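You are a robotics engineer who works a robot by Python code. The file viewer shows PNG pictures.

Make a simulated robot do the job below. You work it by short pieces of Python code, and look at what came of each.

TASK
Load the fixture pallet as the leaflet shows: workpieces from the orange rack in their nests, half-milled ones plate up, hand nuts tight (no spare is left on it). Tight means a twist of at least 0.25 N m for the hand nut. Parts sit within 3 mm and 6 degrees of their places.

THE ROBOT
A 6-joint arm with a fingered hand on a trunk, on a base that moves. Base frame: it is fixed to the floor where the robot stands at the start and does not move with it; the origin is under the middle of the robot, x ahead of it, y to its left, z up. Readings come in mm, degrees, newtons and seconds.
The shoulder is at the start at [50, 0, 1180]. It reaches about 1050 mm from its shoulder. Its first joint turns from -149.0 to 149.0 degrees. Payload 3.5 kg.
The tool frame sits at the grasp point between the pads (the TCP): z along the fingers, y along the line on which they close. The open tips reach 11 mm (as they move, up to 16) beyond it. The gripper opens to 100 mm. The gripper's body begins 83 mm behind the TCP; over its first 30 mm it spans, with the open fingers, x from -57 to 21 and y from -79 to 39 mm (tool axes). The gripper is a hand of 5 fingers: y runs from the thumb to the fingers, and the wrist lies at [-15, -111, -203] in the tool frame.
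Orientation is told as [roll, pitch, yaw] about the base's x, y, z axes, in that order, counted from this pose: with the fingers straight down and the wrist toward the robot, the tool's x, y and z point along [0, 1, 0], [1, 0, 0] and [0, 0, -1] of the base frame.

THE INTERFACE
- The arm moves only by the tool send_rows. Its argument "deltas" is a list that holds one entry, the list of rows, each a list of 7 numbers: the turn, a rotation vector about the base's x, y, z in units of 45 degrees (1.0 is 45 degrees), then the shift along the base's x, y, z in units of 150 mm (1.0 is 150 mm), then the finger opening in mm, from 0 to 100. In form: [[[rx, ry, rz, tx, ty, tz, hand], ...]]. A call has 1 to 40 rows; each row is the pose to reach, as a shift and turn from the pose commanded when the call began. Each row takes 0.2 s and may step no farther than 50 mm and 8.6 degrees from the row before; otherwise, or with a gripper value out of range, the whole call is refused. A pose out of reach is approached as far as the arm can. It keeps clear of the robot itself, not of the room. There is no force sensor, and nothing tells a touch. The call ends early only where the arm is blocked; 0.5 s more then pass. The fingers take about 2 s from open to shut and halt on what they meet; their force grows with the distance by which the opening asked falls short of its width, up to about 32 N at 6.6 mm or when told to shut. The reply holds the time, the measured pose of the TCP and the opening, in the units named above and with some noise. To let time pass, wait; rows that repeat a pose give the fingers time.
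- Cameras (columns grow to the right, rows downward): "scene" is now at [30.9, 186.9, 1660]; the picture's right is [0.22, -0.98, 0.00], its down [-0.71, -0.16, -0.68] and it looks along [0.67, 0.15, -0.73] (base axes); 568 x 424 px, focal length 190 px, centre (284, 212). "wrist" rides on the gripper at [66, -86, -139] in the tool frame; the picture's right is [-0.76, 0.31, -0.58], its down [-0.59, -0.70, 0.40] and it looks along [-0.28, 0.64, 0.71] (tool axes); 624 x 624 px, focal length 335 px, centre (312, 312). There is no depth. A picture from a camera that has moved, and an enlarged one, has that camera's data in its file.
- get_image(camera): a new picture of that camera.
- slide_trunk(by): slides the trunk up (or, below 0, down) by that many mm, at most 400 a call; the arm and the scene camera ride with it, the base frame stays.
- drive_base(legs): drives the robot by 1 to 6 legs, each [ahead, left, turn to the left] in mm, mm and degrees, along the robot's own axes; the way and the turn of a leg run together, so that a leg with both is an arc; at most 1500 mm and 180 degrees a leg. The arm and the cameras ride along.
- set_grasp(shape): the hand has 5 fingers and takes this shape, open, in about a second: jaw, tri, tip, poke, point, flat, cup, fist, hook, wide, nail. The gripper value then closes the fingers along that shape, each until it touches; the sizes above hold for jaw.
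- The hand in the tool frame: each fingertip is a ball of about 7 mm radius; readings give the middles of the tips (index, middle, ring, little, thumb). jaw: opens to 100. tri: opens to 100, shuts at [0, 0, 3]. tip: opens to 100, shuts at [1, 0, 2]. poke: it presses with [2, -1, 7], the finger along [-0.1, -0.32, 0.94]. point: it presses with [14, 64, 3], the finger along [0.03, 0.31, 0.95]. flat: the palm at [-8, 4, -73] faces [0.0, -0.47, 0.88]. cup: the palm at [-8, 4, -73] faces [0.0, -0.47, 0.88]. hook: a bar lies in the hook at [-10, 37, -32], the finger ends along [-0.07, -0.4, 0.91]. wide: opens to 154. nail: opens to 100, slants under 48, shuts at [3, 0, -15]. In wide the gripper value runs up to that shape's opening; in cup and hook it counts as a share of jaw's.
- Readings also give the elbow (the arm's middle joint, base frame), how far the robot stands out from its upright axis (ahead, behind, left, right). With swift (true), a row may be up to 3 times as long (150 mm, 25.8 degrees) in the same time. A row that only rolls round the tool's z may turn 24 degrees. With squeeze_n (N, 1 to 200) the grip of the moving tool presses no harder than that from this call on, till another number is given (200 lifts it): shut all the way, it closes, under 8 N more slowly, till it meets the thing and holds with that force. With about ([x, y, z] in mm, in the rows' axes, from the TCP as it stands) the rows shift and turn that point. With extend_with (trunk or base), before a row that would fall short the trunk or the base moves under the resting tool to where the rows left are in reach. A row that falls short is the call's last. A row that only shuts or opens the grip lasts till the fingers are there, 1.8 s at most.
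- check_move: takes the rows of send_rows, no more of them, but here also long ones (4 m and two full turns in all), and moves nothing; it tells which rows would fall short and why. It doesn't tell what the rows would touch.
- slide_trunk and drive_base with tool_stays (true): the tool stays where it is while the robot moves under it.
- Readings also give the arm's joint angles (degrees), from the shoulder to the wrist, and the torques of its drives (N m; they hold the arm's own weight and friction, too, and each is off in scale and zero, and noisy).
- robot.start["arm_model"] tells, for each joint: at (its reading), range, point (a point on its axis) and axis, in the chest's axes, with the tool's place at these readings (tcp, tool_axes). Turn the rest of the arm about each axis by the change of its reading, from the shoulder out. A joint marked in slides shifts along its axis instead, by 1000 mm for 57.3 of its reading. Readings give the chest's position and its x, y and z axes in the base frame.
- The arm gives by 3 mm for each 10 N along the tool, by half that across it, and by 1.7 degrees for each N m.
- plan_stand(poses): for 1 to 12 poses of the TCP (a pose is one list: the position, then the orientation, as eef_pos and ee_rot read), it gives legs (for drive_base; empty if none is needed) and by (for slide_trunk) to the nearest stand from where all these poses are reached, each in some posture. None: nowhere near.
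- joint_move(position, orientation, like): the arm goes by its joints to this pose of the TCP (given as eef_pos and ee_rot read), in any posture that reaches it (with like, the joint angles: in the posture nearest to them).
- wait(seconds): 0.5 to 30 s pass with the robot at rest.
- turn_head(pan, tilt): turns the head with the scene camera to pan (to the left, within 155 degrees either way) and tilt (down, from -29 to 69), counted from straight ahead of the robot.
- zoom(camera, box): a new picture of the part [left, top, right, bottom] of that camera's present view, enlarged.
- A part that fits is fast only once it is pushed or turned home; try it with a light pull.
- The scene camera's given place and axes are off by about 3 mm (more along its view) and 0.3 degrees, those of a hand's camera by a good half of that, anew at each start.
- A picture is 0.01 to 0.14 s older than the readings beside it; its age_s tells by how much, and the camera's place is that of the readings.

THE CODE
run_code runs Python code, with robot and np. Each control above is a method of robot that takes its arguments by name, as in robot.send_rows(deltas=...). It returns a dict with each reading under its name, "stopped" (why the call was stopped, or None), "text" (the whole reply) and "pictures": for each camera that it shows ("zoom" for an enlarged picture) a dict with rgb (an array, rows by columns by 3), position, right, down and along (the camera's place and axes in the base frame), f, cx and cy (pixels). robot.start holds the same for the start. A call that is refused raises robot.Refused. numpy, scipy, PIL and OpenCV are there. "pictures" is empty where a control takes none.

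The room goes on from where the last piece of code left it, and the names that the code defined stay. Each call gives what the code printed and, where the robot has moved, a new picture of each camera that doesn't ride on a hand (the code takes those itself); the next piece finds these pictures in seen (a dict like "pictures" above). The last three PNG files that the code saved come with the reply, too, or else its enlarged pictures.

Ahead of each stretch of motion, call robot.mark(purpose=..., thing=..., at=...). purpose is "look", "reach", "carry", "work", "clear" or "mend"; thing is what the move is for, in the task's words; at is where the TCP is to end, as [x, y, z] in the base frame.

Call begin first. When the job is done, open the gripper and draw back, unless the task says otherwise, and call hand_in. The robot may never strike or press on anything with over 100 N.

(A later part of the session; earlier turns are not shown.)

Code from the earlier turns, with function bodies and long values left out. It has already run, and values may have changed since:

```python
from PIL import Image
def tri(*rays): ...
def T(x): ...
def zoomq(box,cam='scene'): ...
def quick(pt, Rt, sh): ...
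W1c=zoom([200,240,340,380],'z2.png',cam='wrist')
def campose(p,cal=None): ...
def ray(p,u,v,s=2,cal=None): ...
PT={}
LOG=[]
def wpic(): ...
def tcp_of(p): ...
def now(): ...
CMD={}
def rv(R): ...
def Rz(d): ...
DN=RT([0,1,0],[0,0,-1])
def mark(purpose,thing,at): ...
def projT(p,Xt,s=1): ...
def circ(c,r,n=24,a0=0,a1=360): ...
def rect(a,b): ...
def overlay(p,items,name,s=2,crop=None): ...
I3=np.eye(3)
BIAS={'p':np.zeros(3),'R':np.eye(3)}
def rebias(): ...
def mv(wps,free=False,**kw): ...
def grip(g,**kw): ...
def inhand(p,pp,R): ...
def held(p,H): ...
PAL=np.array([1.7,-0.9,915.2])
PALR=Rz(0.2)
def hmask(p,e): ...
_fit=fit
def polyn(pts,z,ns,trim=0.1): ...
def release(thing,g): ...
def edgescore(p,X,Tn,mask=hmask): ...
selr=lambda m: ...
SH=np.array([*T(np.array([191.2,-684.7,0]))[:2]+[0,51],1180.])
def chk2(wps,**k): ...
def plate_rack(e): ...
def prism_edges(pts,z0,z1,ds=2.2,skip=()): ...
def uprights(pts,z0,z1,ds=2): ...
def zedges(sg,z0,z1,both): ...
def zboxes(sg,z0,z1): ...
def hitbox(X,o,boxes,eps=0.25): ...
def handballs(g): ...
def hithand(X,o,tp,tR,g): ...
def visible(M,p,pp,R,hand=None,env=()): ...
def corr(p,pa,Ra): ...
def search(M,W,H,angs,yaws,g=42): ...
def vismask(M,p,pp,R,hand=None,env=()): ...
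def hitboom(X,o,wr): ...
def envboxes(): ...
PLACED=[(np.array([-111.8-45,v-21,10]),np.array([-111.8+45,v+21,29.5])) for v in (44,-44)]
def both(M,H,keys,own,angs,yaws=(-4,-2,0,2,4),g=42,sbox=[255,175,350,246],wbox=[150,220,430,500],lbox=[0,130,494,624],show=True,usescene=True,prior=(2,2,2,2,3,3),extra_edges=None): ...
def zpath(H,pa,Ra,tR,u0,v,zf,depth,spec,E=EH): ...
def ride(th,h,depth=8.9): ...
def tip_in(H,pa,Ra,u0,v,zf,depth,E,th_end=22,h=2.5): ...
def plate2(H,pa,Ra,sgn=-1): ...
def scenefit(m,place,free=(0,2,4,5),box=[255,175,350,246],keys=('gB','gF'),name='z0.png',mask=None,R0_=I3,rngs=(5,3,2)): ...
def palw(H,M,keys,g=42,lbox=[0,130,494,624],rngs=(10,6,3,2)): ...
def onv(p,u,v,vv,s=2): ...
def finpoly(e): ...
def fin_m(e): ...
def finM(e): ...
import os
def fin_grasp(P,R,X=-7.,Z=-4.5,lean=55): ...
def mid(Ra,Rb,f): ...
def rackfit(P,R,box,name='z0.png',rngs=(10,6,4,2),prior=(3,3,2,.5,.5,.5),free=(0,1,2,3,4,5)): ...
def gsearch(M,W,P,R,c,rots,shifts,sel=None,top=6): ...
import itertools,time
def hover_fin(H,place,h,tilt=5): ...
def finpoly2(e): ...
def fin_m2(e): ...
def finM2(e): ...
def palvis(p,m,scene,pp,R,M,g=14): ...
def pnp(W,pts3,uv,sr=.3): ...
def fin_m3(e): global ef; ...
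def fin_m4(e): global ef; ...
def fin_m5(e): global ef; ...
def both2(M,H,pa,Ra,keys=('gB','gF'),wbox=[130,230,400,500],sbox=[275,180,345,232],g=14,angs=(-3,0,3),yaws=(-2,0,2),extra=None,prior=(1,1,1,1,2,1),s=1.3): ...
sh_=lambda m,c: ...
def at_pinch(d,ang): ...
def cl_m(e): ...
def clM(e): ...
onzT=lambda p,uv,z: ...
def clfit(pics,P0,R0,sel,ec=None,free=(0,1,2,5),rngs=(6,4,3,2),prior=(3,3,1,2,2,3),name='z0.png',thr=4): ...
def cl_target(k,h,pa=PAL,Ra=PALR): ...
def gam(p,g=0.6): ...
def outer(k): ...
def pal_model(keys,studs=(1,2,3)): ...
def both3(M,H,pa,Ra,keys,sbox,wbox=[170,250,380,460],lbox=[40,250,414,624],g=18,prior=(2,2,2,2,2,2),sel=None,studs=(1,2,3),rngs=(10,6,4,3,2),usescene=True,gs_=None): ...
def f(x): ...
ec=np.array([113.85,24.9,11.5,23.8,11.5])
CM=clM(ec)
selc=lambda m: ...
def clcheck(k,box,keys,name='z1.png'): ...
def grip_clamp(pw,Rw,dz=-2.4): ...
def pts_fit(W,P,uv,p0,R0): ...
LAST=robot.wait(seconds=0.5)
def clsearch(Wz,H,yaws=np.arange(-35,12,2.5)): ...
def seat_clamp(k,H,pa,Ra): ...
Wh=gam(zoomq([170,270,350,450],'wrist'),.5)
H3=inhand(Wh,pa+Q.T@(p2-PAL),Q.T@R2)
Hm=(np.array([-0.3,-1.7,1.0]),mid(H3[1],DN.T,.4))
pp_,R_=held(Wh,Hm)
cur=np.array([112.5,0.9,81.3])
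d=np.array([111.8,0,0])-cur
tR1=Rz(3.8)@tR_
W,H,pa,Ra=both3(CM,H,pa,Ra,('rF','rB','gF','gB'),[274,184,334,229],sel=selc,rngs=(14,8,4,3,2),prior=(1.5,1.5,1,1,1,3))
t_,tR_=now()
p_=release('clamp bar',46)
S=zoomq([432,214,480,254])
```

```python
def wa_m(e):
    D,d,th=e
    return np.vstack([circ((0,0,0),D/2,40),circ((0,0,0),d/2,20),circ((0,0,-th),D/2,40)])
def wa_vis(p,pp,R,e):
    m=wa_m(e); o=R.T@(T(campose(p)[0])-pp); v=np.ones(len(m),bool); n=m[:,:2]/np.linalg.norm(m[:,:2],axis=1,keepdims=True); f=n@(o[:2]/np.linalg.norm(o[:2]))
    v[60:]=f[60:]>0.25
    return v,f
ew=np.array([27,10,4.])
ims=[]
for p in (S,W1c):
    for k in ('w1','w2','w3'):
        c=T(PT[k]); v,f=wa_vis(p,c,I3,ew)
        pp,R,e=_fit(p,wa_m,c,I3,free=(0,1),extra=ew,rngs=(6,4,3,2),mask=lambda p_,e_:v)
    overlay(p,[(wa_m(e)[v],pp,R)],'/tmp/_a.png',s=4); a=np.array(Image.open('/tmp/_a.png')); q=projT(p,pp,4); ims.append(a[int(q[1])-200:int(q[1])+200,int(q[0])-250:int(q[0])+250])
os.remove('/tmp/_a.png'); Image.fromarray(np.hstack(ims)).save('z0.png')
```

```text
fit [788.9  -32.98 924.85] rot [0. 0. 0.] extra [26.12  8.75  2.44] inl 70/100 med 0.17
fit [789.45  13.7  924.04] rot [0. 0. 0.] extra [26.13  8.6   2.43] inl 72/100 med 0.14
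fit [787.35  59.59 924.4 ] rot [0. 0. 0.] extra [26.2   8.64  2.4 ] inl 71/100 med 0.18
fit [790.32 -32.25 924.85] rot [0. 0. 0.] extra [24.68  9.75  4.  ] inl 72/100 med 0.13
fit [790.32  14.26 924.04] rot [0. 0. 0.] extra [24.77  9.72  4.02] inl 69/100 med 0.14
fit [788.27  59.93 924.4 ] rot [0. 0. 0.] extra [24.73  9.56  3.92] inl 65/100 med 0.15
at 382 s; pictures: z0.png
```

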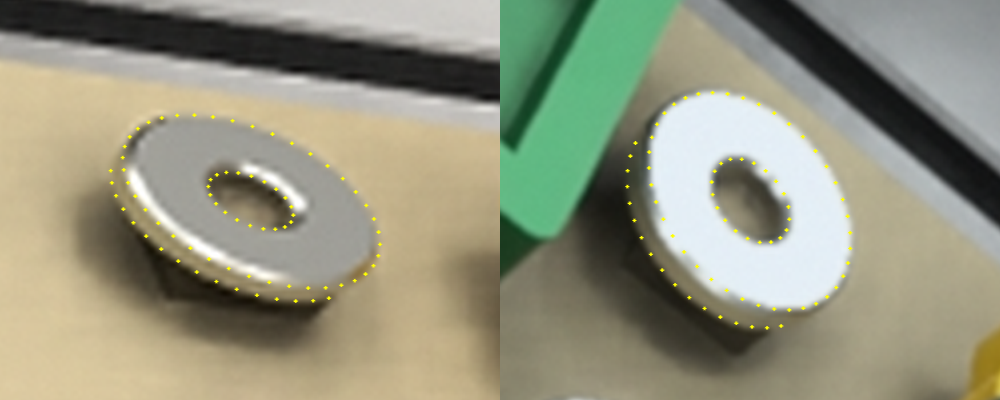

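```python
Rn=BIAS['R']@CMD['R']
WC={'w1':np.array([789.6,-32.4,924.5]),'w2':np.array([789.9,14.2,924.5]),'w3':np.array([787.9,60.0,924.5])}
pre=WC['w1']+[0,-4,36]
wps=[(p_+[0,0,22],None,46,15),(p_+[8,-3,48],mid(Rn,DN,.03),46,30),([300,-28,1010],mid(Rn,DN,.42),42),([540,-42,995],mid(Rn,DN,.85),40),(pre+[-45,0,16],DN,40),(pre,DN,40,22)]
print([np.round(quick(np.array(w[0],float),w[1] if w[1] is not None else Rn,SH)) for w in wps]); c_=chk2([(np.array(w[0],float)-BIAS['p'],)+w[1:] for w in wps],step=45); print(c_)
if 'every' in c_[1]:
    mv(wps[:2],ease=False)
    mark('reach','washer',WC['w1']+[0,0,1])
    mv(wps[2:],step=45,squeeze_n=8)
    clcheck(3,[284,196,324,226],('rF','rB','gF','gB'))
    Wz=zoomq([200,220,460,480],'wrist'); Image.fromarray(Wz['rgb']).resize((1000,1000),Image.LANCZOS).save('a.png'); print(LAST['fingertips'])
```

```text
[array([704.,  90.,  85.]), array([695.,  92.,  85.]), array([598.,  93.,  74.]), array([583.,  92.,  63.]), array([675.,  90.,  62.]), array([704.,  89.,  62.])]
(21, 'every row is in reach')
at [ 119.78   -4.33 1005.23] miss [ 0.54 -0.82 -0.15] rot miss [ 0.24 -0.26  0.17] gap 46.6 q [-9.3, 92.3, 0.0, 12.3, 37.2, -85.2, -81.1] t 383.4
at [788.31 -38.32 960.08] miss [-1.29 -1.92 -0.42] rot miss [0.26 0.01 0.14] gap 41.7 q [40.8, 88.5, 0.0, 12.7, 27.1, -61.4, -48.5] t 388.2
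clamp 3 [0.7  0.25 0.  ] [0.   0.   2.19]
[[8.0, 26.9, 4.5], [-9.0, 27.7, 4.5], [-22.0, -16.6, -40.8], [-33.1, -16.2, -49.2], [0.4, -27.9, 2.6]]
at 388 s; pictures: scene, z1.png, a.png
```

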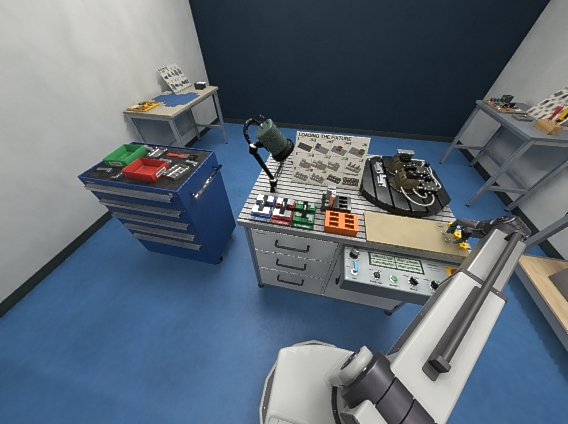

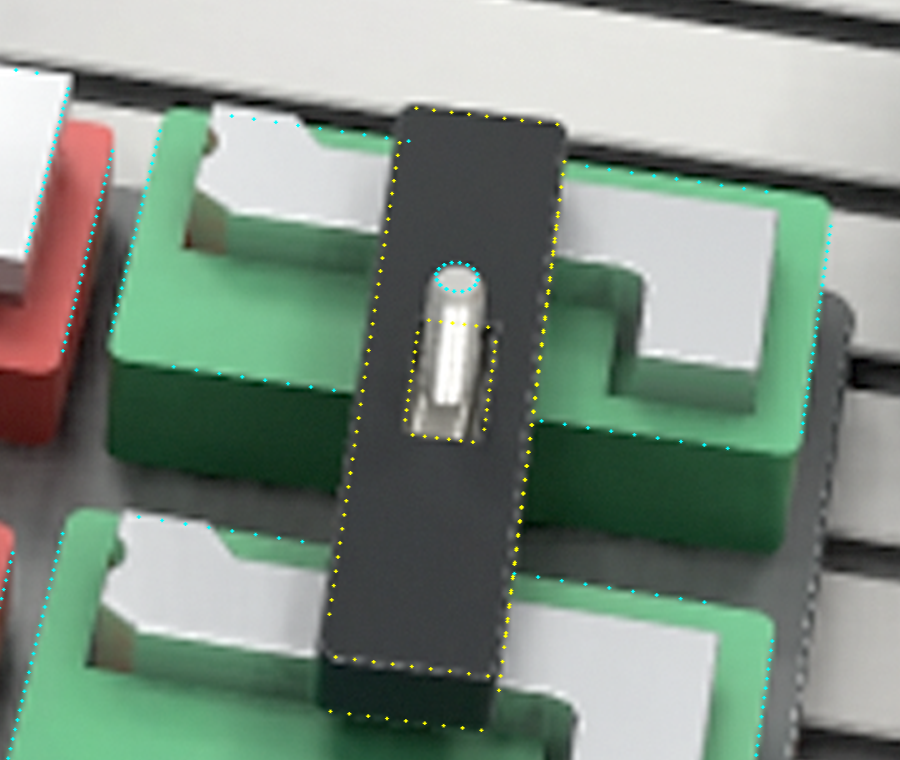

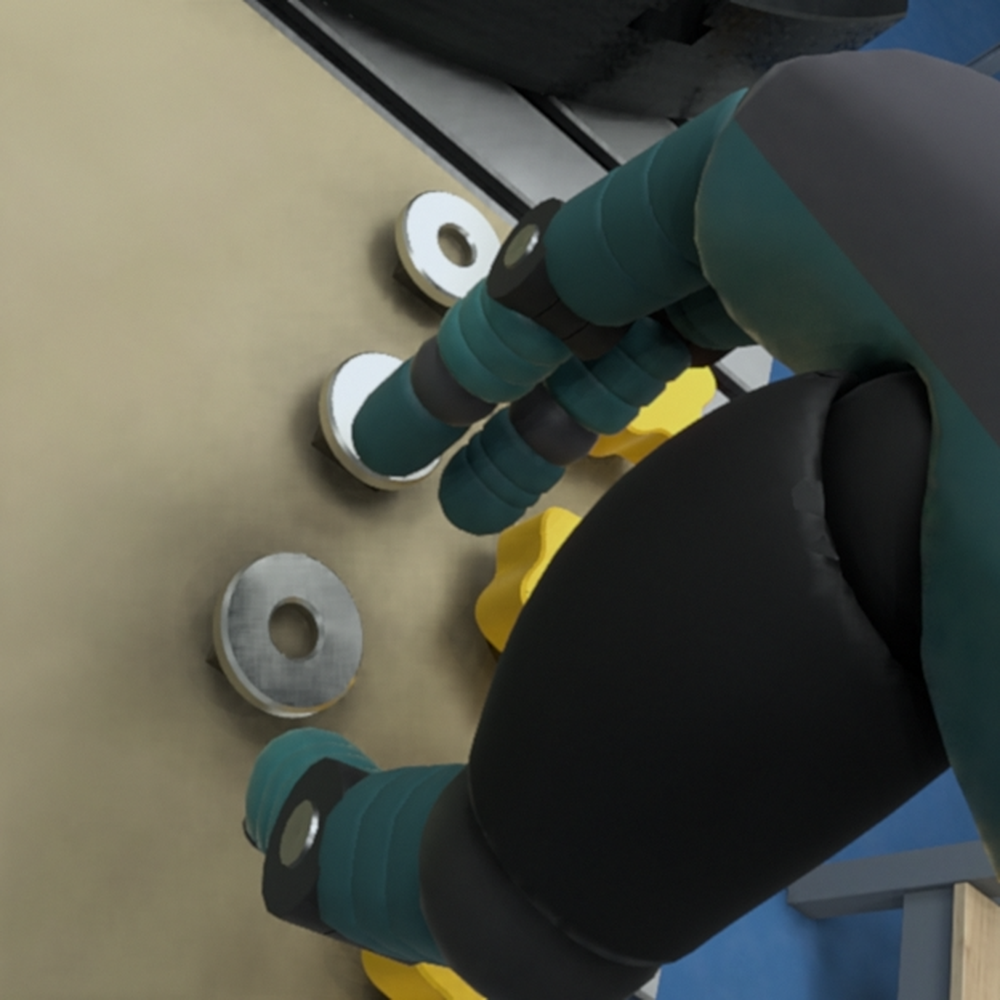

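```python
ew=np.array([25.2,9.4,3.7]); m1=wa_m(ew)
c1=onzT(Wz,np.array([294,629])*.624,927); c3=onzT(Wz,np.array([458,243])*.624,927); print(c1,c3,np.linalg.norm(c3-c1),np.linalg.norm(WC['w3']-WC['w1']))
v1_,f=wa_vis(Wz,c1,I3,ew); v3_,f3=wa_vis(Wz,c3,I3,ew); v3_[:40]&=m1[:40,0]<3; v3_[60:]&=m1[60:,0]<0
def two(e):
    m=wa_m(e); return np.vstack([m[v1_],sh_(m[v3_],WC['w3']-WC['w1'])])
pw,Rw,e=_fit(Wz,two,c1,I3,free=(0,1,2,5),extra=ew,rngs=(5,3,2))
overlay(Wz,[(two(e),pw,Rw)],'z0.png',s=2,crop=(200,150,750,950))
```

```text
[788.71 -31.92 927.  ] [787.01  60.06 927.  ] 91.99038868506787 92.41563720496657
fit [789.75 -30.94 924.68] rot [ 0.    0.   -0.09] extra [25.58  9.16  2.78] inl 97/131 med 0.32
at 388 s; pictures: z0.png
```

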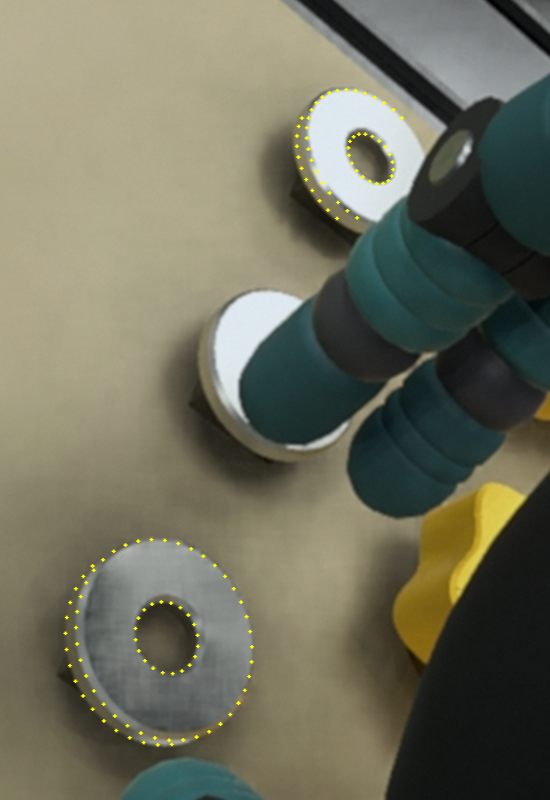

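```python
ew=np.array([25.6,9.2,2.8]); WM={'m':wa_m(ew),'b':[]}
def wafit(W,p0,R0,free=(0,1,2,3,4),rngs=(8,5,3,2),prior=(2,2,1.5,3,3,3),name='z0.png',g=14,sel=None):
    v,f=wa_vis(W,p0,R0,ew); t,tR=tcp_of(W); X=WM['m'][:,:3]@R0.T+p0; o=T(campose(W)[0])
    tips=np.array(LAST['fingertips'])[[0,1,4]]@tR.T+t
    for q,r_ in zip(tips,(7.3,7.3,9.5)):
        for k in range(4):
            c=q-tR[:,2]*k*6+(q-t)*0.25*k*np.array([1,1,0]); d=o-X; d/=np.linalg.norm(d,axis=1,keepdims=True); w=c-X; s=np.clip((w*d).sum(1),0,None)
            v&=np.linalg.norm(w-s[:,None]*d,axis=1)>r_+0.5
    if sel is not None: v&=sel
    pp,R,_=_fit(W,WM['m'],p0,R0,free=free,rngs=rngs,prior=prior,mask=lambda p,e:v)
    if name: overlay(gam(W,.7),[(WM['m'][v],pp,R)],name,s=1.3)
    return pp,R,v
def grip_washer(c,off=-4):
    rebias(); g0=np.array([c[0],c[1]+off,c[2]+2.9])
    mv([(g0+[0,0,11],DN,None,12),(g0,DN,None,5),(g0+[0,-off-0.8,0],DN,34,4)],ease=False); print(LAST['joint torques'],LOG[-2][0]['joint torques'],LAST['fingertips'])
    grip(0,squeeze_n=8); r=robot.wait(seconds=0.8); print(r['finger_gap'],r['fingertips'],r['joint torques']); return r,g0+[0,-off-0.8,0]
LAST,g0=grip_washer(np.array([789.3,-31.4,924.6]))
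Wz=zoomq([250,320,370,440],'wrist'); t,tR=tcp_of(Wz); tips=np.array(LAST['fingertips'])[[0,1,4]]
c0=t+tR@np.array([0,(tips[0,1]+tips[1,1])/4+tips[2,1]/2+1,2.0])
pw,Rw,v=wafit(Wz,c0,I3,rngs=(16,10,6,3,2)); H=inhand(Wz,pw,Rw); print(H[0],[H[1].T@(q-H[0]) for q in tips])
```

```text
at [789.75 -30.76 927.88] miss [0.45 1.44 0.38] rot miss [-0.15 -0.09  0.13] gap 39.2 q [40.4, 86.0, 0.0, 13.2, 27.1, -59.3, -49.2] t 389.6
[-0.18, 19.88, 1.88, -1.88, 0.48, 0.2, 0.01] [0.49, 19.77, 1.57, -0.23, 0.58, 0.29, 0.02] [[9.1, 26.4, 3.7], [-8.8, 26.1, 3.2], [-24.1, -16.8, -41.0], [-33.1, -16.2, -49.2], [-0.1, -24.2, 1.8]]
grip gap 28.5 tips [[8.3, 20.5, 2.7], [-9.0, 20.8, 2.4], [-24.3, -16.7, -42.0], [-32.2, -15.5, -50.5], [0.3, -17.0, 1.9]] at [789.68 -30.9  927.8 ] t 390.5
25.6 [[8.4, 18.8, 4.5], [-9.4, 20.7, 2.8], [-23.4, -19.0, -50.4], [-31.5, -16.9, -60.4], [1.8, -16.4, 1.1]] [0.19, 20.33, 1.72, -1.84, 0.57, 0.25, 0.08]
fit [789.86 -27.13 926.32] rot [-3.99 -0.97  0.  ] extra [] inl 33/100 med 0.56
[-0.16  3.63  1.5 ] [array([-8.63, 15.31, -1.83]), array([ 9.19, 17.14, -0.28]), array([ -1.92, -20.02,  -0.92])]
at 391 s; pictures: scene, z0.png
```

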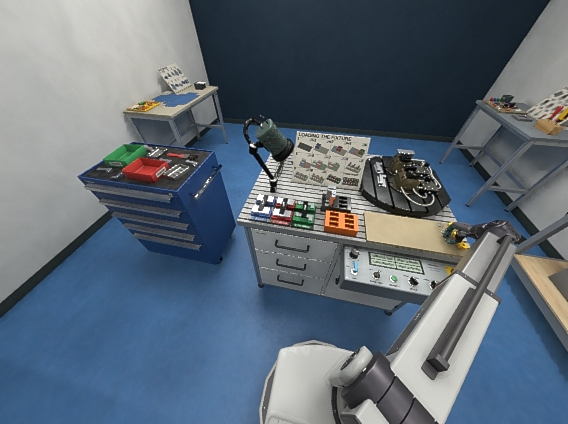

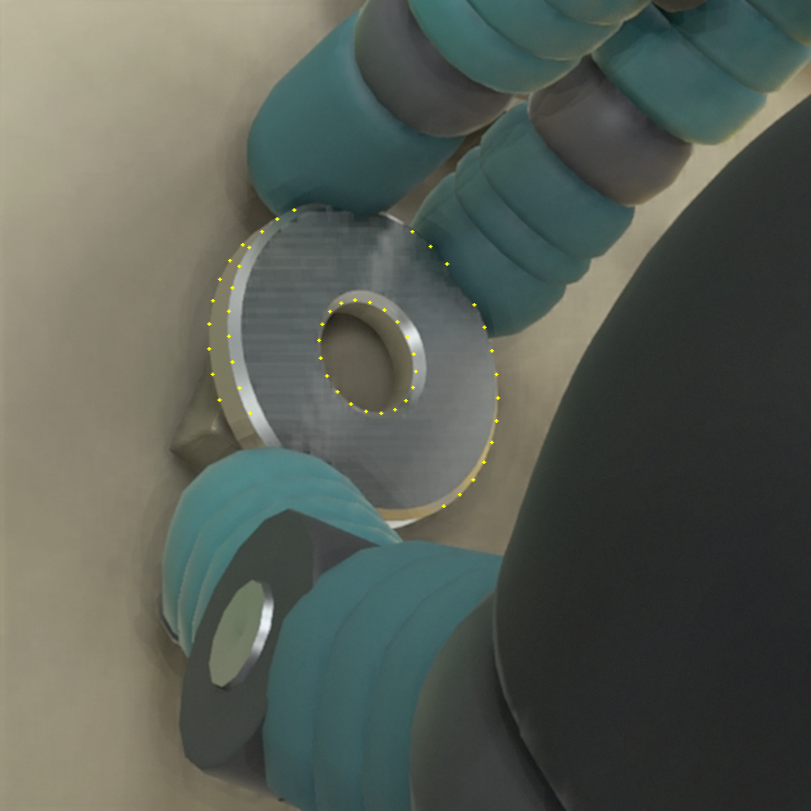

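```python
mark('carry','washer',PAL+[-111.8,0,53])
mv([(g0+[0,0,7],None,0,4),(g0+[-12,0,26],None,0,11)],ease=False); print(LAST['fingertips'])
Wz=zoomq([250,320,370,440],'wrist'); tips=np.array(LAST['fingertips'])[[0,1,4]]
pw,Rw,v=wafit(Wz,*held(Wz,H),rngs=(16,10,6,3,2),prior=(3,3,3,6,6,6)); H=inhand(Wz,pw,Rw); print(H[0],[H[1].T@(q-H[0]) for q in tips],np.degrees(rv(Rw)))
```

```text
at [778.22 -31.85 953.35] miss [ 0.92  0.35 -0.15] rot miss [-0.26 -0.21  0.21] gap 24.9 q [39.6, 88.1, 0.0, 12.6, 26.2, -60.7, -47.4] t 392.6
[[8.6, 18.1, 3.6], [-7.6, 19.2, 3.3], [-23.3, -20.0, -53.8], [-32.9, -16.4, -62.4], [-0.3, -15.8, 2.2]]
fit [780.78 -25.83 948.37] rot [6.87 2.69 0.  ] extra [] inl 18/100 med 0.55
[-2.56  6.04  4.96] [array([-11.21,  12.09,   0.38]), array([ 4.97, 13.25,  1.13]), array([ -2.33, -21.67,   3.83])] [2.74 1.59 0.11]
at 393 s; pictures: scene, z0.png
```

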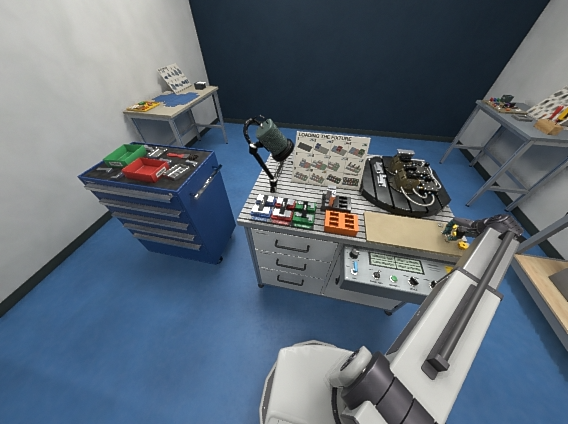

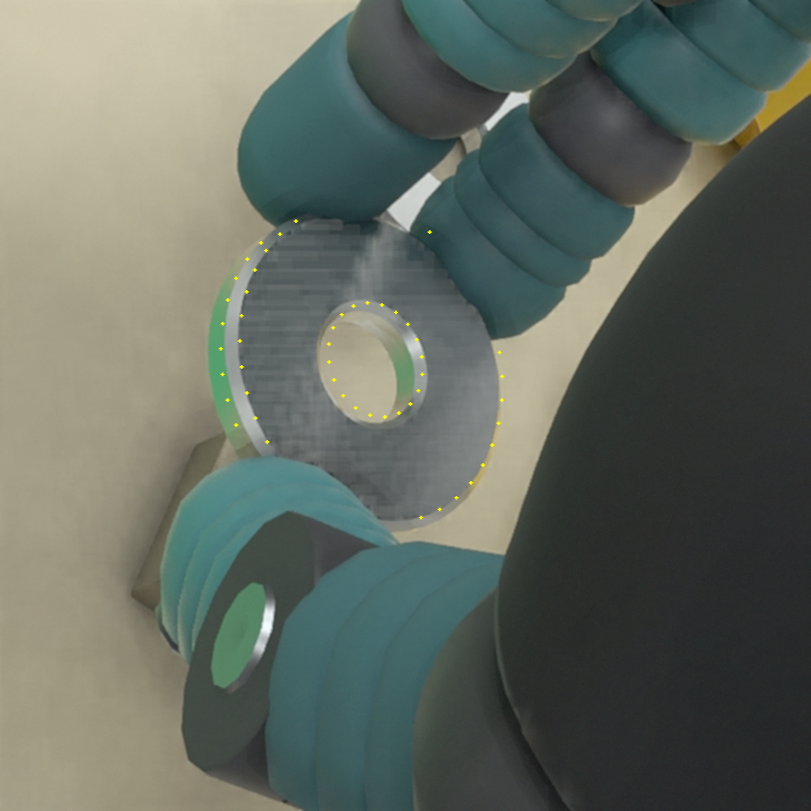

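```python
def wa_m(e):
    D,d,c,th=e
    return np.vstack([circ((0,0,0),D/2-c,40),circ((0,0,0),d/2+c,24),circ((0,0,-c),D/2,40),circ((0,0,-th+c),D/2,40),circ((0,0,-c),d/2,24),circ((0,0,-th+c),d/2,24)])
def wa_vis(p,pp,R,e):
    m=wa_m(e); o=R.T@(T(campose(p)[0])-pp); n=m[:,:2]/np.linalg.norm(m[:,:2],axis=1,keepdims=True); f=n@(o[:2]/np.linalg.norm(o[:2])); v=np.ones(len(m),bool)
    v[64:104]=f[64:104]>-0.1; v[104:144]=f[104:144]>0.3; v[144:168]=f[144:168]<-0.1; v[168:]=f[168:]<-0.55
    return v,f
ew=np.array([25.8,9.0,0.8,4.0]); WM={'m':wa_m(ew),'b':[]}
t,tR=tcp_of(Wz); o=T(campose(Wz)[0]); d=T(ray(Wz,373/1.3,361/1.3,1)[0]+ray(Wz,373/1.3,361/1.3,1)[1])-o; zt=t[2]-0.9; c0=o+d*(zt-o[2])/d[2]
pw,Rw,v=wafit(Wz,c0,I3,rngs=(5,3,2),prior=(2,2,1,4,4,4))
pw,Rw,e=_fit(Wz,wa_m,pw,Rw,free=(0,1,3,4),extra=ew,rngs=(3,2),mask=lambda p,e:v)
overlay(gam(Wz,.7),[(wa_m(e)[v],pw,Rw)],'z0.png',s=1.3)
H=inhand(Wz,pw,Rw); print(H[0],[H[1].T@(q-H[0]) for q in tips],np.degrees(rv(Rw)))
```

```text
fit [778.71 -28.94 952.48] rot [-1.87 -1.51  0.  ] extra [] inl 63/192 med 0.59
fit [778.71 -28.95 952.48] rot [ 1.01  0.12 -0.  ] extra [25.72  8.88  0.71  3.97] inl 86/192 med 0.14
[-0.5   2.9   0.86] [array([-9.21, 15.19, -2.39]), array([ 6.99, 16.35, -2.41]), array([ -0.15, -18.69,  -1.53])] [-0.86 -1.4  -0.01]
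at 393 s; pictures: z0.png
```

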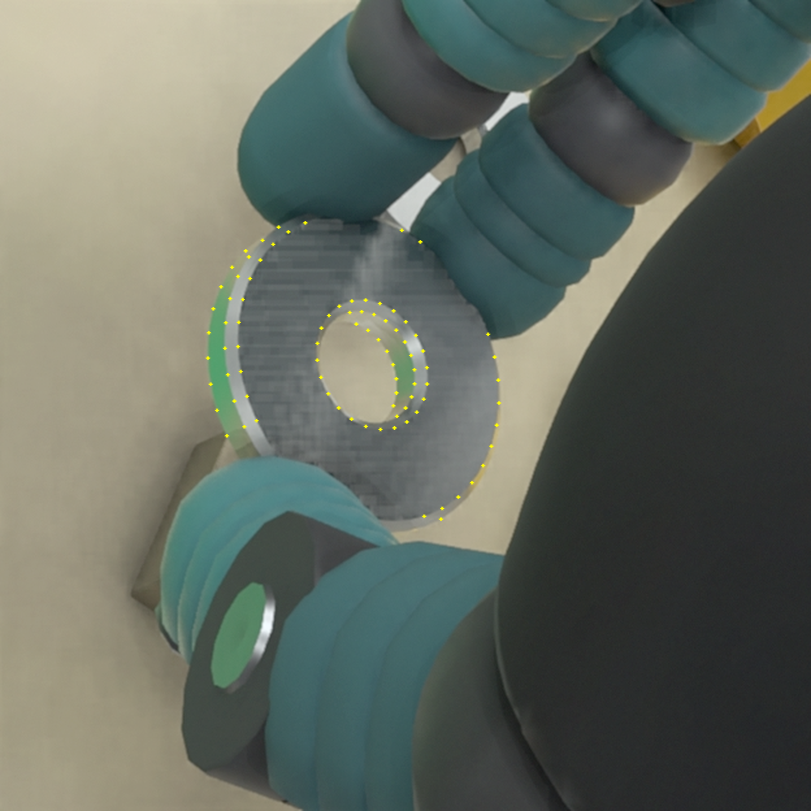

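```python
ew=np.array([25.75,8.9,0.72,4.0]); WM={'m':wa_m(ew),'b':[]}
def stud(k,h,pa=PAL,Ra=PALR): return pa+Ra@np.array([(k-2)*111.8,0,h])
def carry_to(k,H,h,yaw=90,lift=1012):
    rebias(); t_=CMD['p']+BIAS['p']; Rn=BIAS['R']@CMD['R']; tRh=Rz(yaw)@DN; th=stud(k,h)-tRh@H[0]
    f=lambda a:t_[0]+(th[0]-t_[0])*a
    wps=[(t_+[-55,-3,25],None,0),([f(.36),-38,lift-14],mid(Rn,tRh,.2),0),([f(.7),-26,lift],mid(Rn,tRh,.6),0),(th+[42,-4,14],mid(Rn,tRh,.96),0),(th,tRh,0,20)]
    print([np.round(quick(np.array(w[0],float),w[1] if w[1] is not None else Rn,SH)) for w in wps]); c_=chk2([(np.array(w[0],float)-BIAS['p'],)+w[1:] for w in wps],step=42); print(c_)
    if 'every' in c_[1]: mv(wps,step=42); print(LAST['fingertips'])
carry_to(1,H,73.5)
def clamp_edges(k):
    dx,yaw={1:((-1.16,0.7),-1.68),2:((-0.53,0.17),-0.87),3:((0.7,0.25),2.19)}[k]; R=Rz(90+yaw); m=polyn(rect(ec[0],ec[1]),0,[36,9,36,9],.07)
    return np.hstack([m[:,:3]@R.T+[(k-2)*111.8+dx[0],dx[1],41.5],m[:,3:]@R.T])
def palboth(keys,sbox,lbox=[40,250,414,624],g=24,obst=None):
    Wl=zoomq(lbox,'wrist'); S=gam(zoomq(sbox),.8); pe=pal_model(keys); t,tR=tcp_of(Wl)
    Mo={'b':[obst or (np.array([-12,-12,-4.]),np.array([12,12,2.]))]}
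    v1=palvis(Wl,pe,False,t,I3,Mo,g)
    best=max([(edgescore(Wl,pe[v1][:,:3]@PALR.T+PAL+d,pe[v1][:,3:]@PALR.T),tuple(d)) for d in np.array(list(itertools.product(np.arange(-4,4.1,1),np.arange(-4,4.1,1),np.arange(-3,3.1,1.5))))])
    pa,Ra,_=_fit(Wl,pe,PAL+best[1],PALR,rngs=(4,3,2),prior=(2,2,2,.08,.08,.08),mask=lambda p,e:v1&hmask(p,e),verbose=False)
    v2=palvis(S,pe,True,t,I3,Mo,g); ps_,Rs_,_=_fit(S,pe,PAL,PALR,free=(0,1),rngs=(6,4,3,2),mask=lambda p,e:v2,verbose=False)
    print('pal',pa-PAL,np.degrees(rv(Ra@PALR.T)),'scene',ps_-PAL)
    return pa,Ra,ps_,Rs_
pa,Ra,ps_,Rs_=palboth(('bF','bB','rF','rB'),[235,175,305,227])
def twoviews(c,half_w=55,half_s=10,name='a.png',gm=.7):
    q=projT(wpic(),c); Wz=zoomq([int(q[0]-half_w),int(q[1]-half_w),int(q[0]+half_w),int(q[1]+half_w)],'wrist')
    q=projT(robot.get_image(camera='scene')['pictures']['scene'],c); S=zoomq([int(q[0]-20),int(q[1]-15),int(q[0]+20),int(q[1]+15)])
    return Wz,S
Wz,S=twoviews(stud(1,68))
def show2(Wz,S,itemsW,itemsS,c,name='z0.png'):
    overlay(gam(Wz,.7),itemsW,'/tmp/_a.png',s=1.3); a=np.array(Image.open('/tmp/_a.png'))[:810]
    q=projT(S,c,4); x0=int(np.clip(q[0]-400,0,568*4-800)); y0=int(np.clip(q[1]-405,0,424*4-810))
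    overlay(gam(S,.8),itemsS,'/tmp/_a.png',s=4,crop=(x0,y0,x0+800,y0+810)); b=np.array(Image.open('/tmp/_a.png')); os.remove('/tmp/_a.png'); Image.fromarray(np.hstack([a,b])).save(name)
def stud_m(k):
    u=(k-2)*111.8; return np.vstack([circ((u,0,62.9),3,16),circ((u,0,42),4,16)])
pw,Rw,v=wafit(Wz,*held(Wz,H),rngs=(8,5,3,2),prior=(2,2,1,3,3,3),name=None)
Wc=corr(Wz,pa,Ra); Sc=corr(S,ps_,Rs_); Q=PALR@Ra.T; p1=PAL+Q@(pw-pa); R1=Q@Rw
print('wrist only',PALR.T@(p1-PAL),inhand(Wz,pw,Rw)[0])
show2(Wc,Sc,[(WM['m'][v],p1,R1),(np.vstack([stud_m(1),clamp_edges(1)]),PAL,PALR)],[(WM['m'][:64],p1,R1),(np.vstack([stud_m(1),clamp_edges(1)]),PAL,PALR)],p1)
```

```text
[array([664.,  90.,  61.]), array([565.,  92.,  63.]), array([607.,  93.,  68.]), array([743.,  92.,  76.]), array([770.,  91.,  75.])]
(24, 'every row is in reach')
at [-108.31   -1.79  989.31] miss [-1.11 -0.   -0.25] rot miss [ 0.04 -0.02 -0.18] gap 23.1 q [-26.3, 91.0, 0.0, 16.6, 34.1, -75.3, -68.0] t 398.6
[[9.2, 17.1, 3.8], [-8.1, 19.3, 3.8], [-23.2, -18.3, -54.7], [-32.6, -18.1, -62.7], [-0.3, -15.8, 2.2]]
pal [-0.92  0.2   0.84] [-0.26  0.13  0.1 ] scene [-0.26  1.04  0.  ]
fit [-109.87   -1.43  990.15] rot [1.29 0.72 0.  ] extra [] inl 46/192 med 0.46
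wrist only [-110.82   -0.49   73.86] [-0.36  1.55 -0.84]
at 399 s; pictures: scene, z0.png
```

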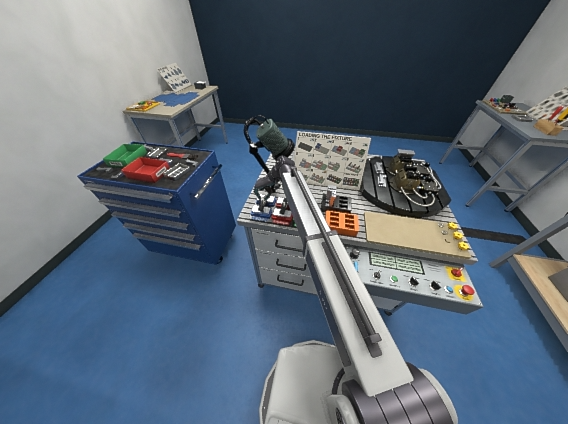

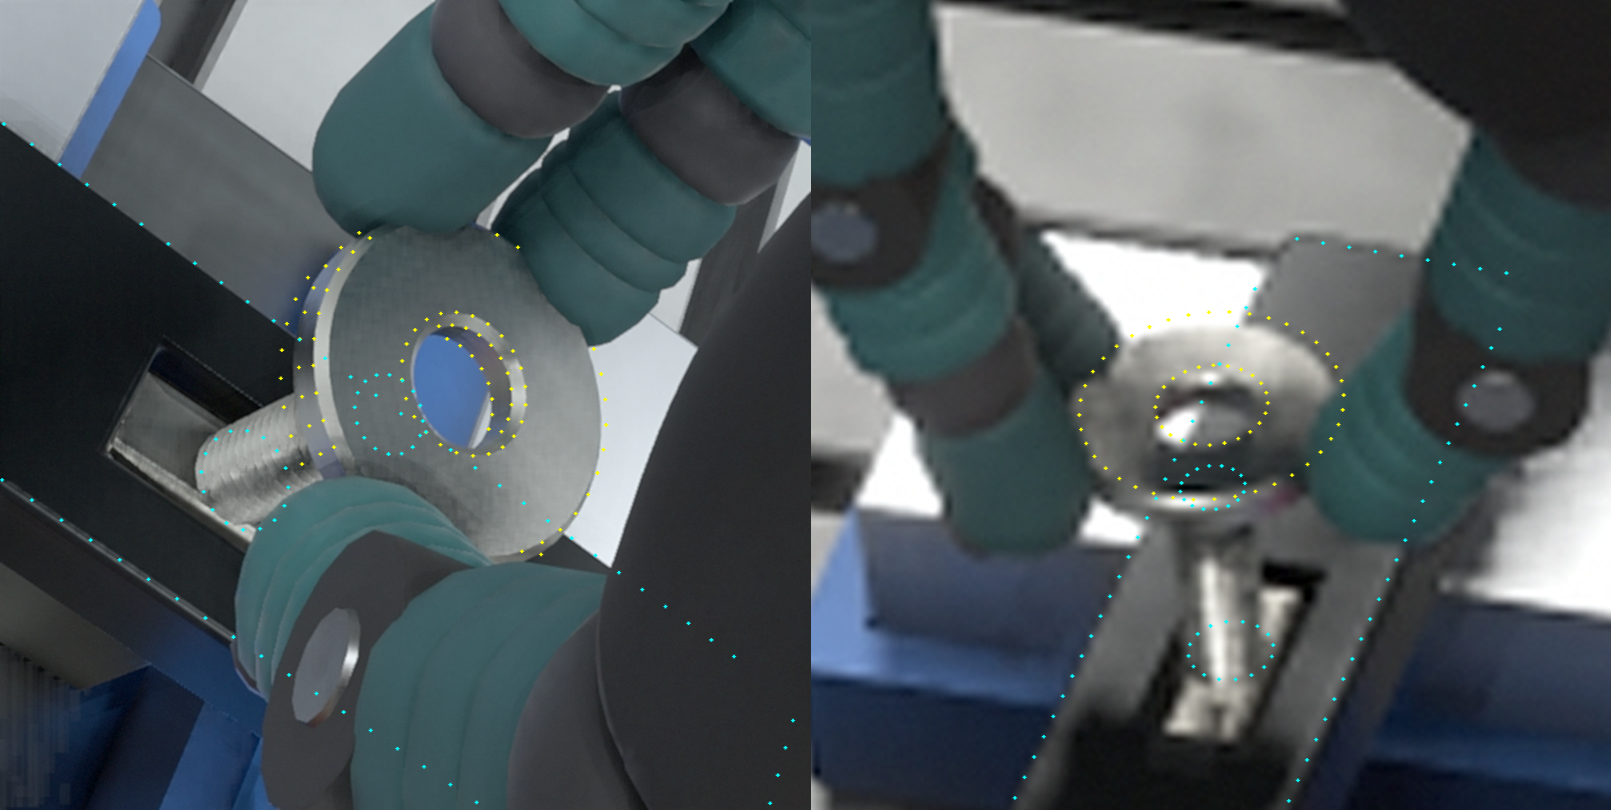

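```python
def tri2(Wc,Sc,uw,us,c):
    q=projT(Sc,c,4); x0=int(np.clip(q[0]-400,0,568*4-800)); y0=int(np.clip(q[1]-405,0,424*4-810))
    X,res=tri(ray(Wc,uw[0],uw[1],1.3),ray(Sc,us[0]-811+x0,us[1]+y0,4)); print('tri',PALR.T@(T(X)-PAL),res); return T(X)
pt=tri2(Wc,Sc,(469,383),(1211,411),p1)
v,_=wa_vis(Wc,pt,I3,ew); pw,Rw,v=wafit(Wz,pa+Q.T@(pt-PAL),Q.T@I3,rngs=(3,2,2),prior=(.3,.3,.3,3,3,3),name=None)
p2=PAL+Q@(pw-pa); R2=Q@Rw; print(PALR.T@(p2-PAL),np.degrees(rv(R2)),inhand(Wz,pw,Rw)[0])
show2(Wc,Sc,[(WM['m'][v],p2,R2),(stud_m(1),PAL,PALR)],[(WM['m'][:64],p2,R2),(stud_m(1),PAL,PALR)],p1)
```

```text
tri [-111.39    0.18   72.74] [0.32 0.32]
fit [-111.35   -0.04  988.1 ] rot [-1.92 -1.13 -0.  ] extra [] inl 77/192 med 0.18
[-112.29    0.92   71.81] [-1.93 -1.13 -0.01] [-1.74  3.04  1.21]
at 399 s; pictures: z0.png
```

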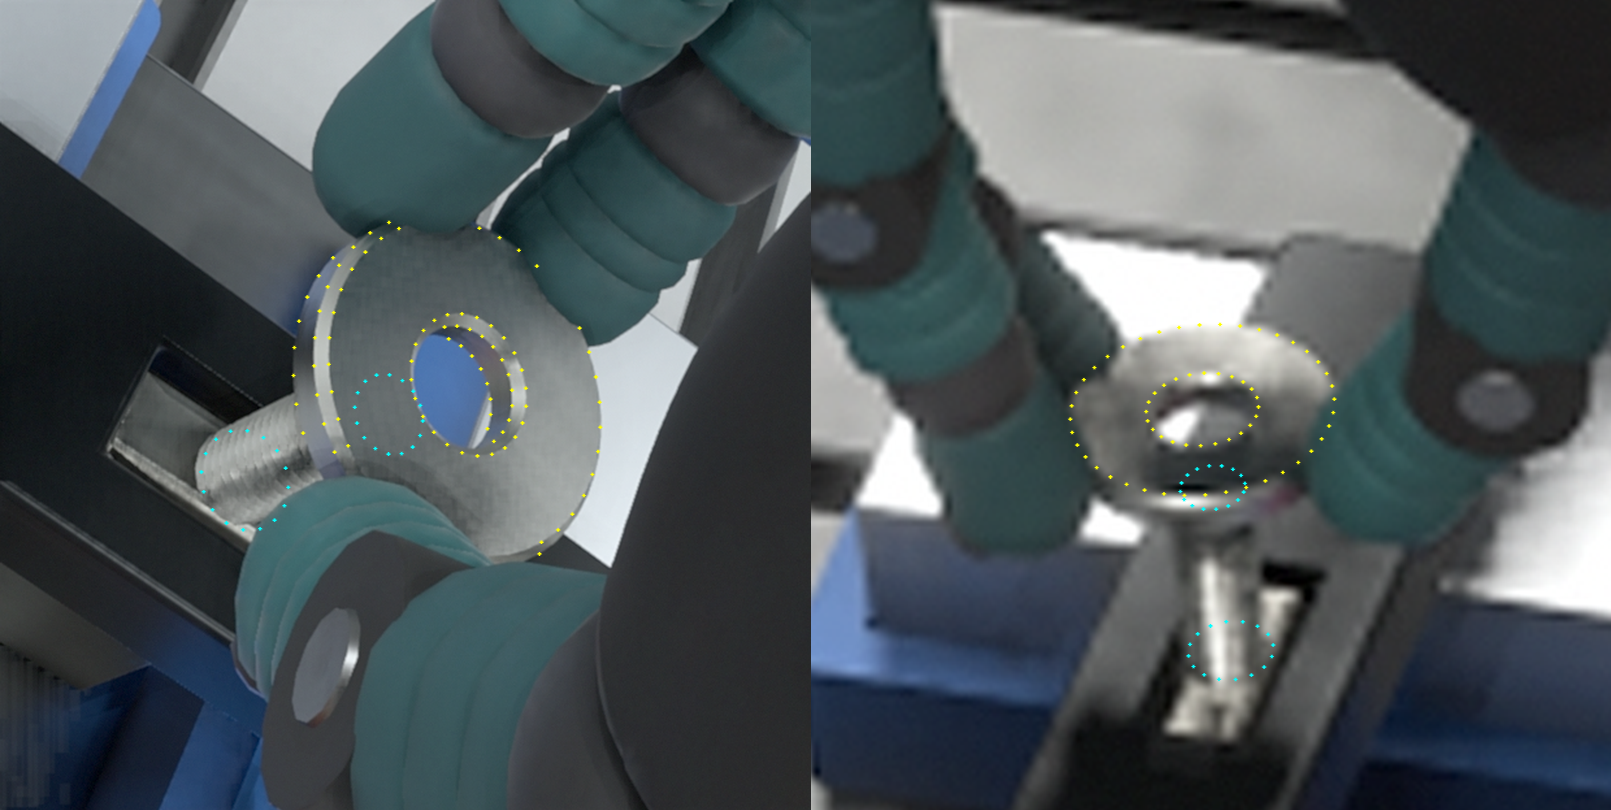

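```python
def lower_washer(k,cur):
    rebias(); t_,tR_=now(); d=PALR@(np.array([(k-2)*111.8,0,0])-np.array([cur[0],cur[1],0]))
    z=lambda h:t_+d+[0,0,h-cur[2]]
    mv([(z(69.5),None,None,2),(z(61),None,None,3),(z(47.5),None,None,5)],ease=False); print(LAST['joint torques'],LOG[-2][0]['joint torques'],LAST['fingertips'])
lower_washer(1,[-111.7,0.45,72.4])
Wz,S=twoviews(stud(1,50)); show2(Wz,S,[],[],stud(1,50))
```

```text
at [-107.92   -2.02  966.67] miss [0.49 0.22 2.26] rot miss [-0.09  0.18  0.06] gap 22.6 q [-26.3, 89.2, 0.0, 16.6, 34.6, -73.7, -69.0] t 400.7
[0.63, 16.92, 1.9, -0.14, 0.17, -0.11, -0.02] [-0.15, 21.73, 1.85, 0.77, 0.74, -0.03, 0.08] [[8.7, 17.5, 4.5], [-8.1, 19.3, 3.8], [-23.2, -18.3, -54.7], [-32.6, -18.1, -62.7], [1.7, -16.7, 1.6]]
at 401 s; pictures: scene, z0.png
```

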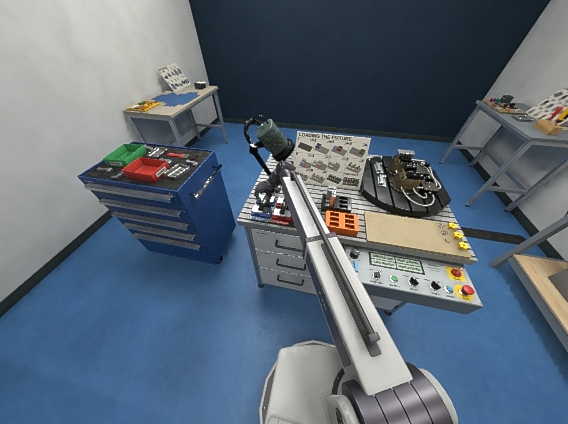

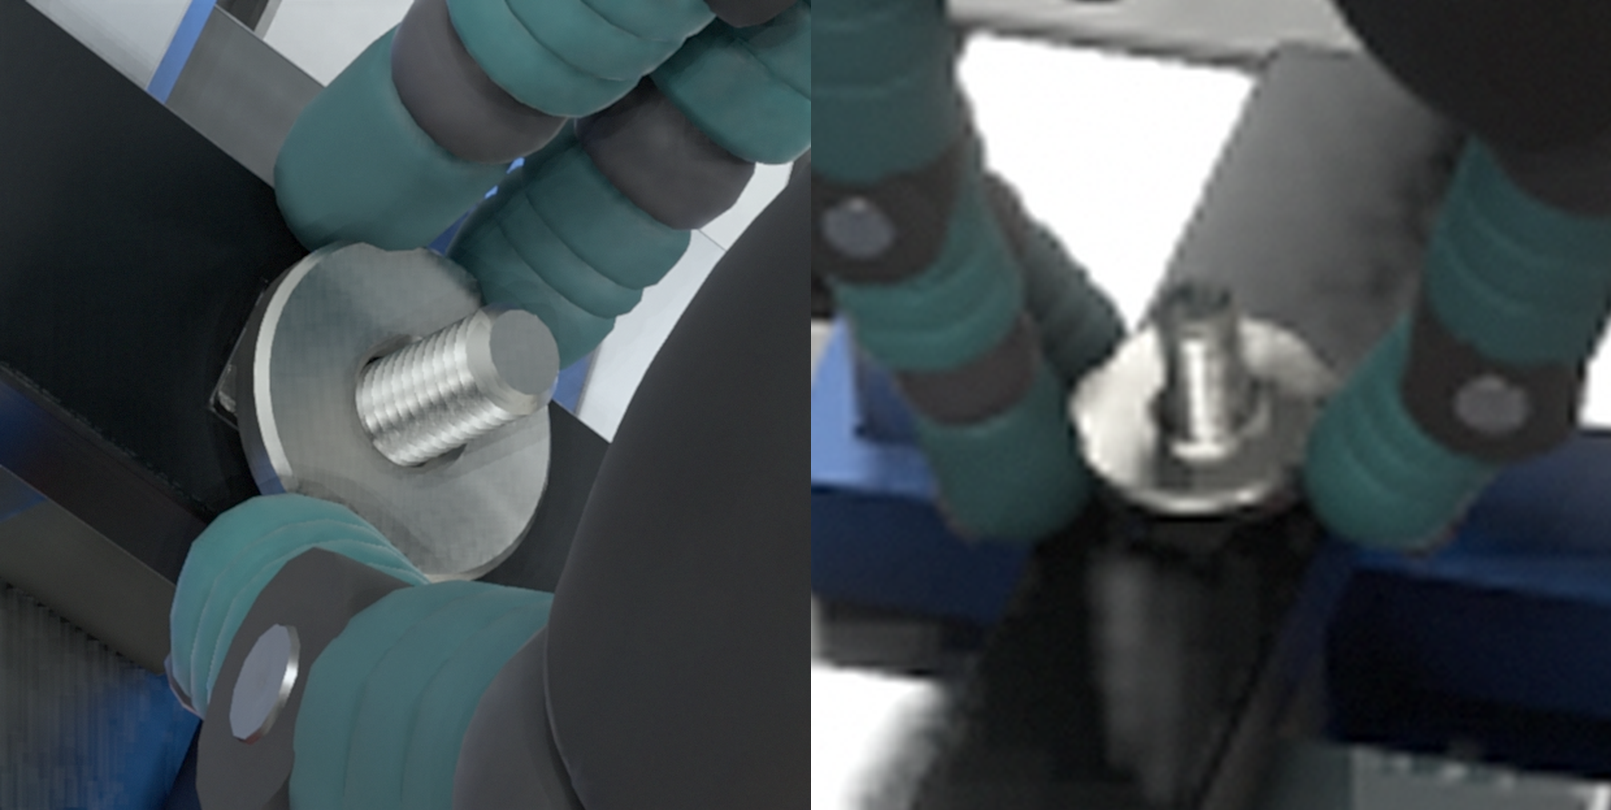

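```python
def leave_to(pre,thing,at,g,Rg=DN,step=48,up=42,**kw):
    Rn=BIAS['R']@CMD['R']; f=lambda a:p_[0]+(pre[0]-p_[0])*a
    wps=[(p_+[0,0,20],None,None,14),(p_+[8,-3,up],mid(Rn,Rg,.03),None,30),([f(.3),-28,1010],mid(Rn,Rg,.42),g),([f(.65),min(-35,pre[1])*.7+pre[1]*.3,998],mid(Rn,Rg,.85),g),(pre+[-45,-2,16],Rg,g),(pre,Rg,g,22)]
    print([np.round(quick(np.array(w[0],float),w[1] if w[1] is not None else Rn,SH)) for w in wps]); c_=chk2([(np.array(w[0],float)-BIAS['p'],)+w[1:] for w in wps],step=step); print(c_)
    if 'every' in c_[1]:
        mv(wps[:2],ease=False); mark('reach',thing,at); mv(wps[2:],step=step,**kw); print(LAST['fingertips'])
p_=release('washer',40)
leave_to(WC['w2']+[0,-4,36],'washer',WC['w2']+[0,0,3],40)
S=zoomq([250,196,290,226]); Image.fromarray(S['rgb']).resize((1136,848),Image.LANCZOS).save('z1.png')
def find_washer(c):
    W0=wpic(); q=projT(W0,c); Wz=zoomq([int(q[0]-55),int(q[1]-55),int(q[0]+55),int(q[1]+55)],'wrist'); v,f=wa_vis(Wz,c,I3,ew); m=WM['m'][v]
    best=max([(edgescore(Wz,m[:,:3]+c+d,m[:,3:],mask=lambda p,e:np.ones(len(e))),tuple(d)) for d in np.array(list(itertools.product(np.arange(-4,4.1,.33),np.arange(-4,4.1,.33),(0,))))])
    pw,Rw,v=wafit(Wz,c+best[1],I3,free=(0,1),rngs=(3,2,2),name=None); p2,_,_=wafit(Wz,pw,I3,free=(0,1,2),prior=(5,5,5,1,1,1),rngs=(3,2,2)); return pw,p2
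pw,pw_=find_washer(WC['w2']+[0,0,2.1])
```

```text
grip gap 40.3 tips [[8.9, 27.1, 4.4], [-9.0, 27.9, 3.9], [-22.9, -17.3, -40.4], [-32.9, -16.0, -49.9], [0.1, -27.9, 3.5]] at [-107.35   -1.93  965.22] t 402.4
[array([770.,  91.,  75.]), array([759.,  92.,  75.]), array([601.,  93.,  67.]), array([579.,  92.,  61.]), array([711.,  90.,  61.]), array([740.,  89.,  61.])]
(24, 'every row is in reach')
at [ -99.36   -3.08 1006.57] miss [1.05 2.16 0.16] rot miss [ 0.17 -0.1   0.01] gap 40.3 q [-26.0, 92.3, 0.0, 16.0, 33.2, -75.0, -65.2] t 403.5
at [790.9   12.04 962.46] miss [1.   1.84 1.96] rot miss [-0.01  0.19 -0.03] gap 40.3 q [38.3, 88.8, 0.0, 15.0, 25.6, -60.8, -45.5] t 408.7
[[8.9, 27.1, 4.4], [-9.0, 27.9, 3.9], [-22.9, -17.3, -40.4], [-33.4, -16.7, -48.0], [0.1, -27.9, 3.5]]
fit [790.41  16.08 926.6 ] rot [0. 0. 0.] extra [] inl 104/192 med 0.34
fit [790.17  15.74 927.29] rot [0. 0. 0.] extra [] inl 104/192 med 0.21
at 409 s; pictures: scene, z1.png, z0.png
```

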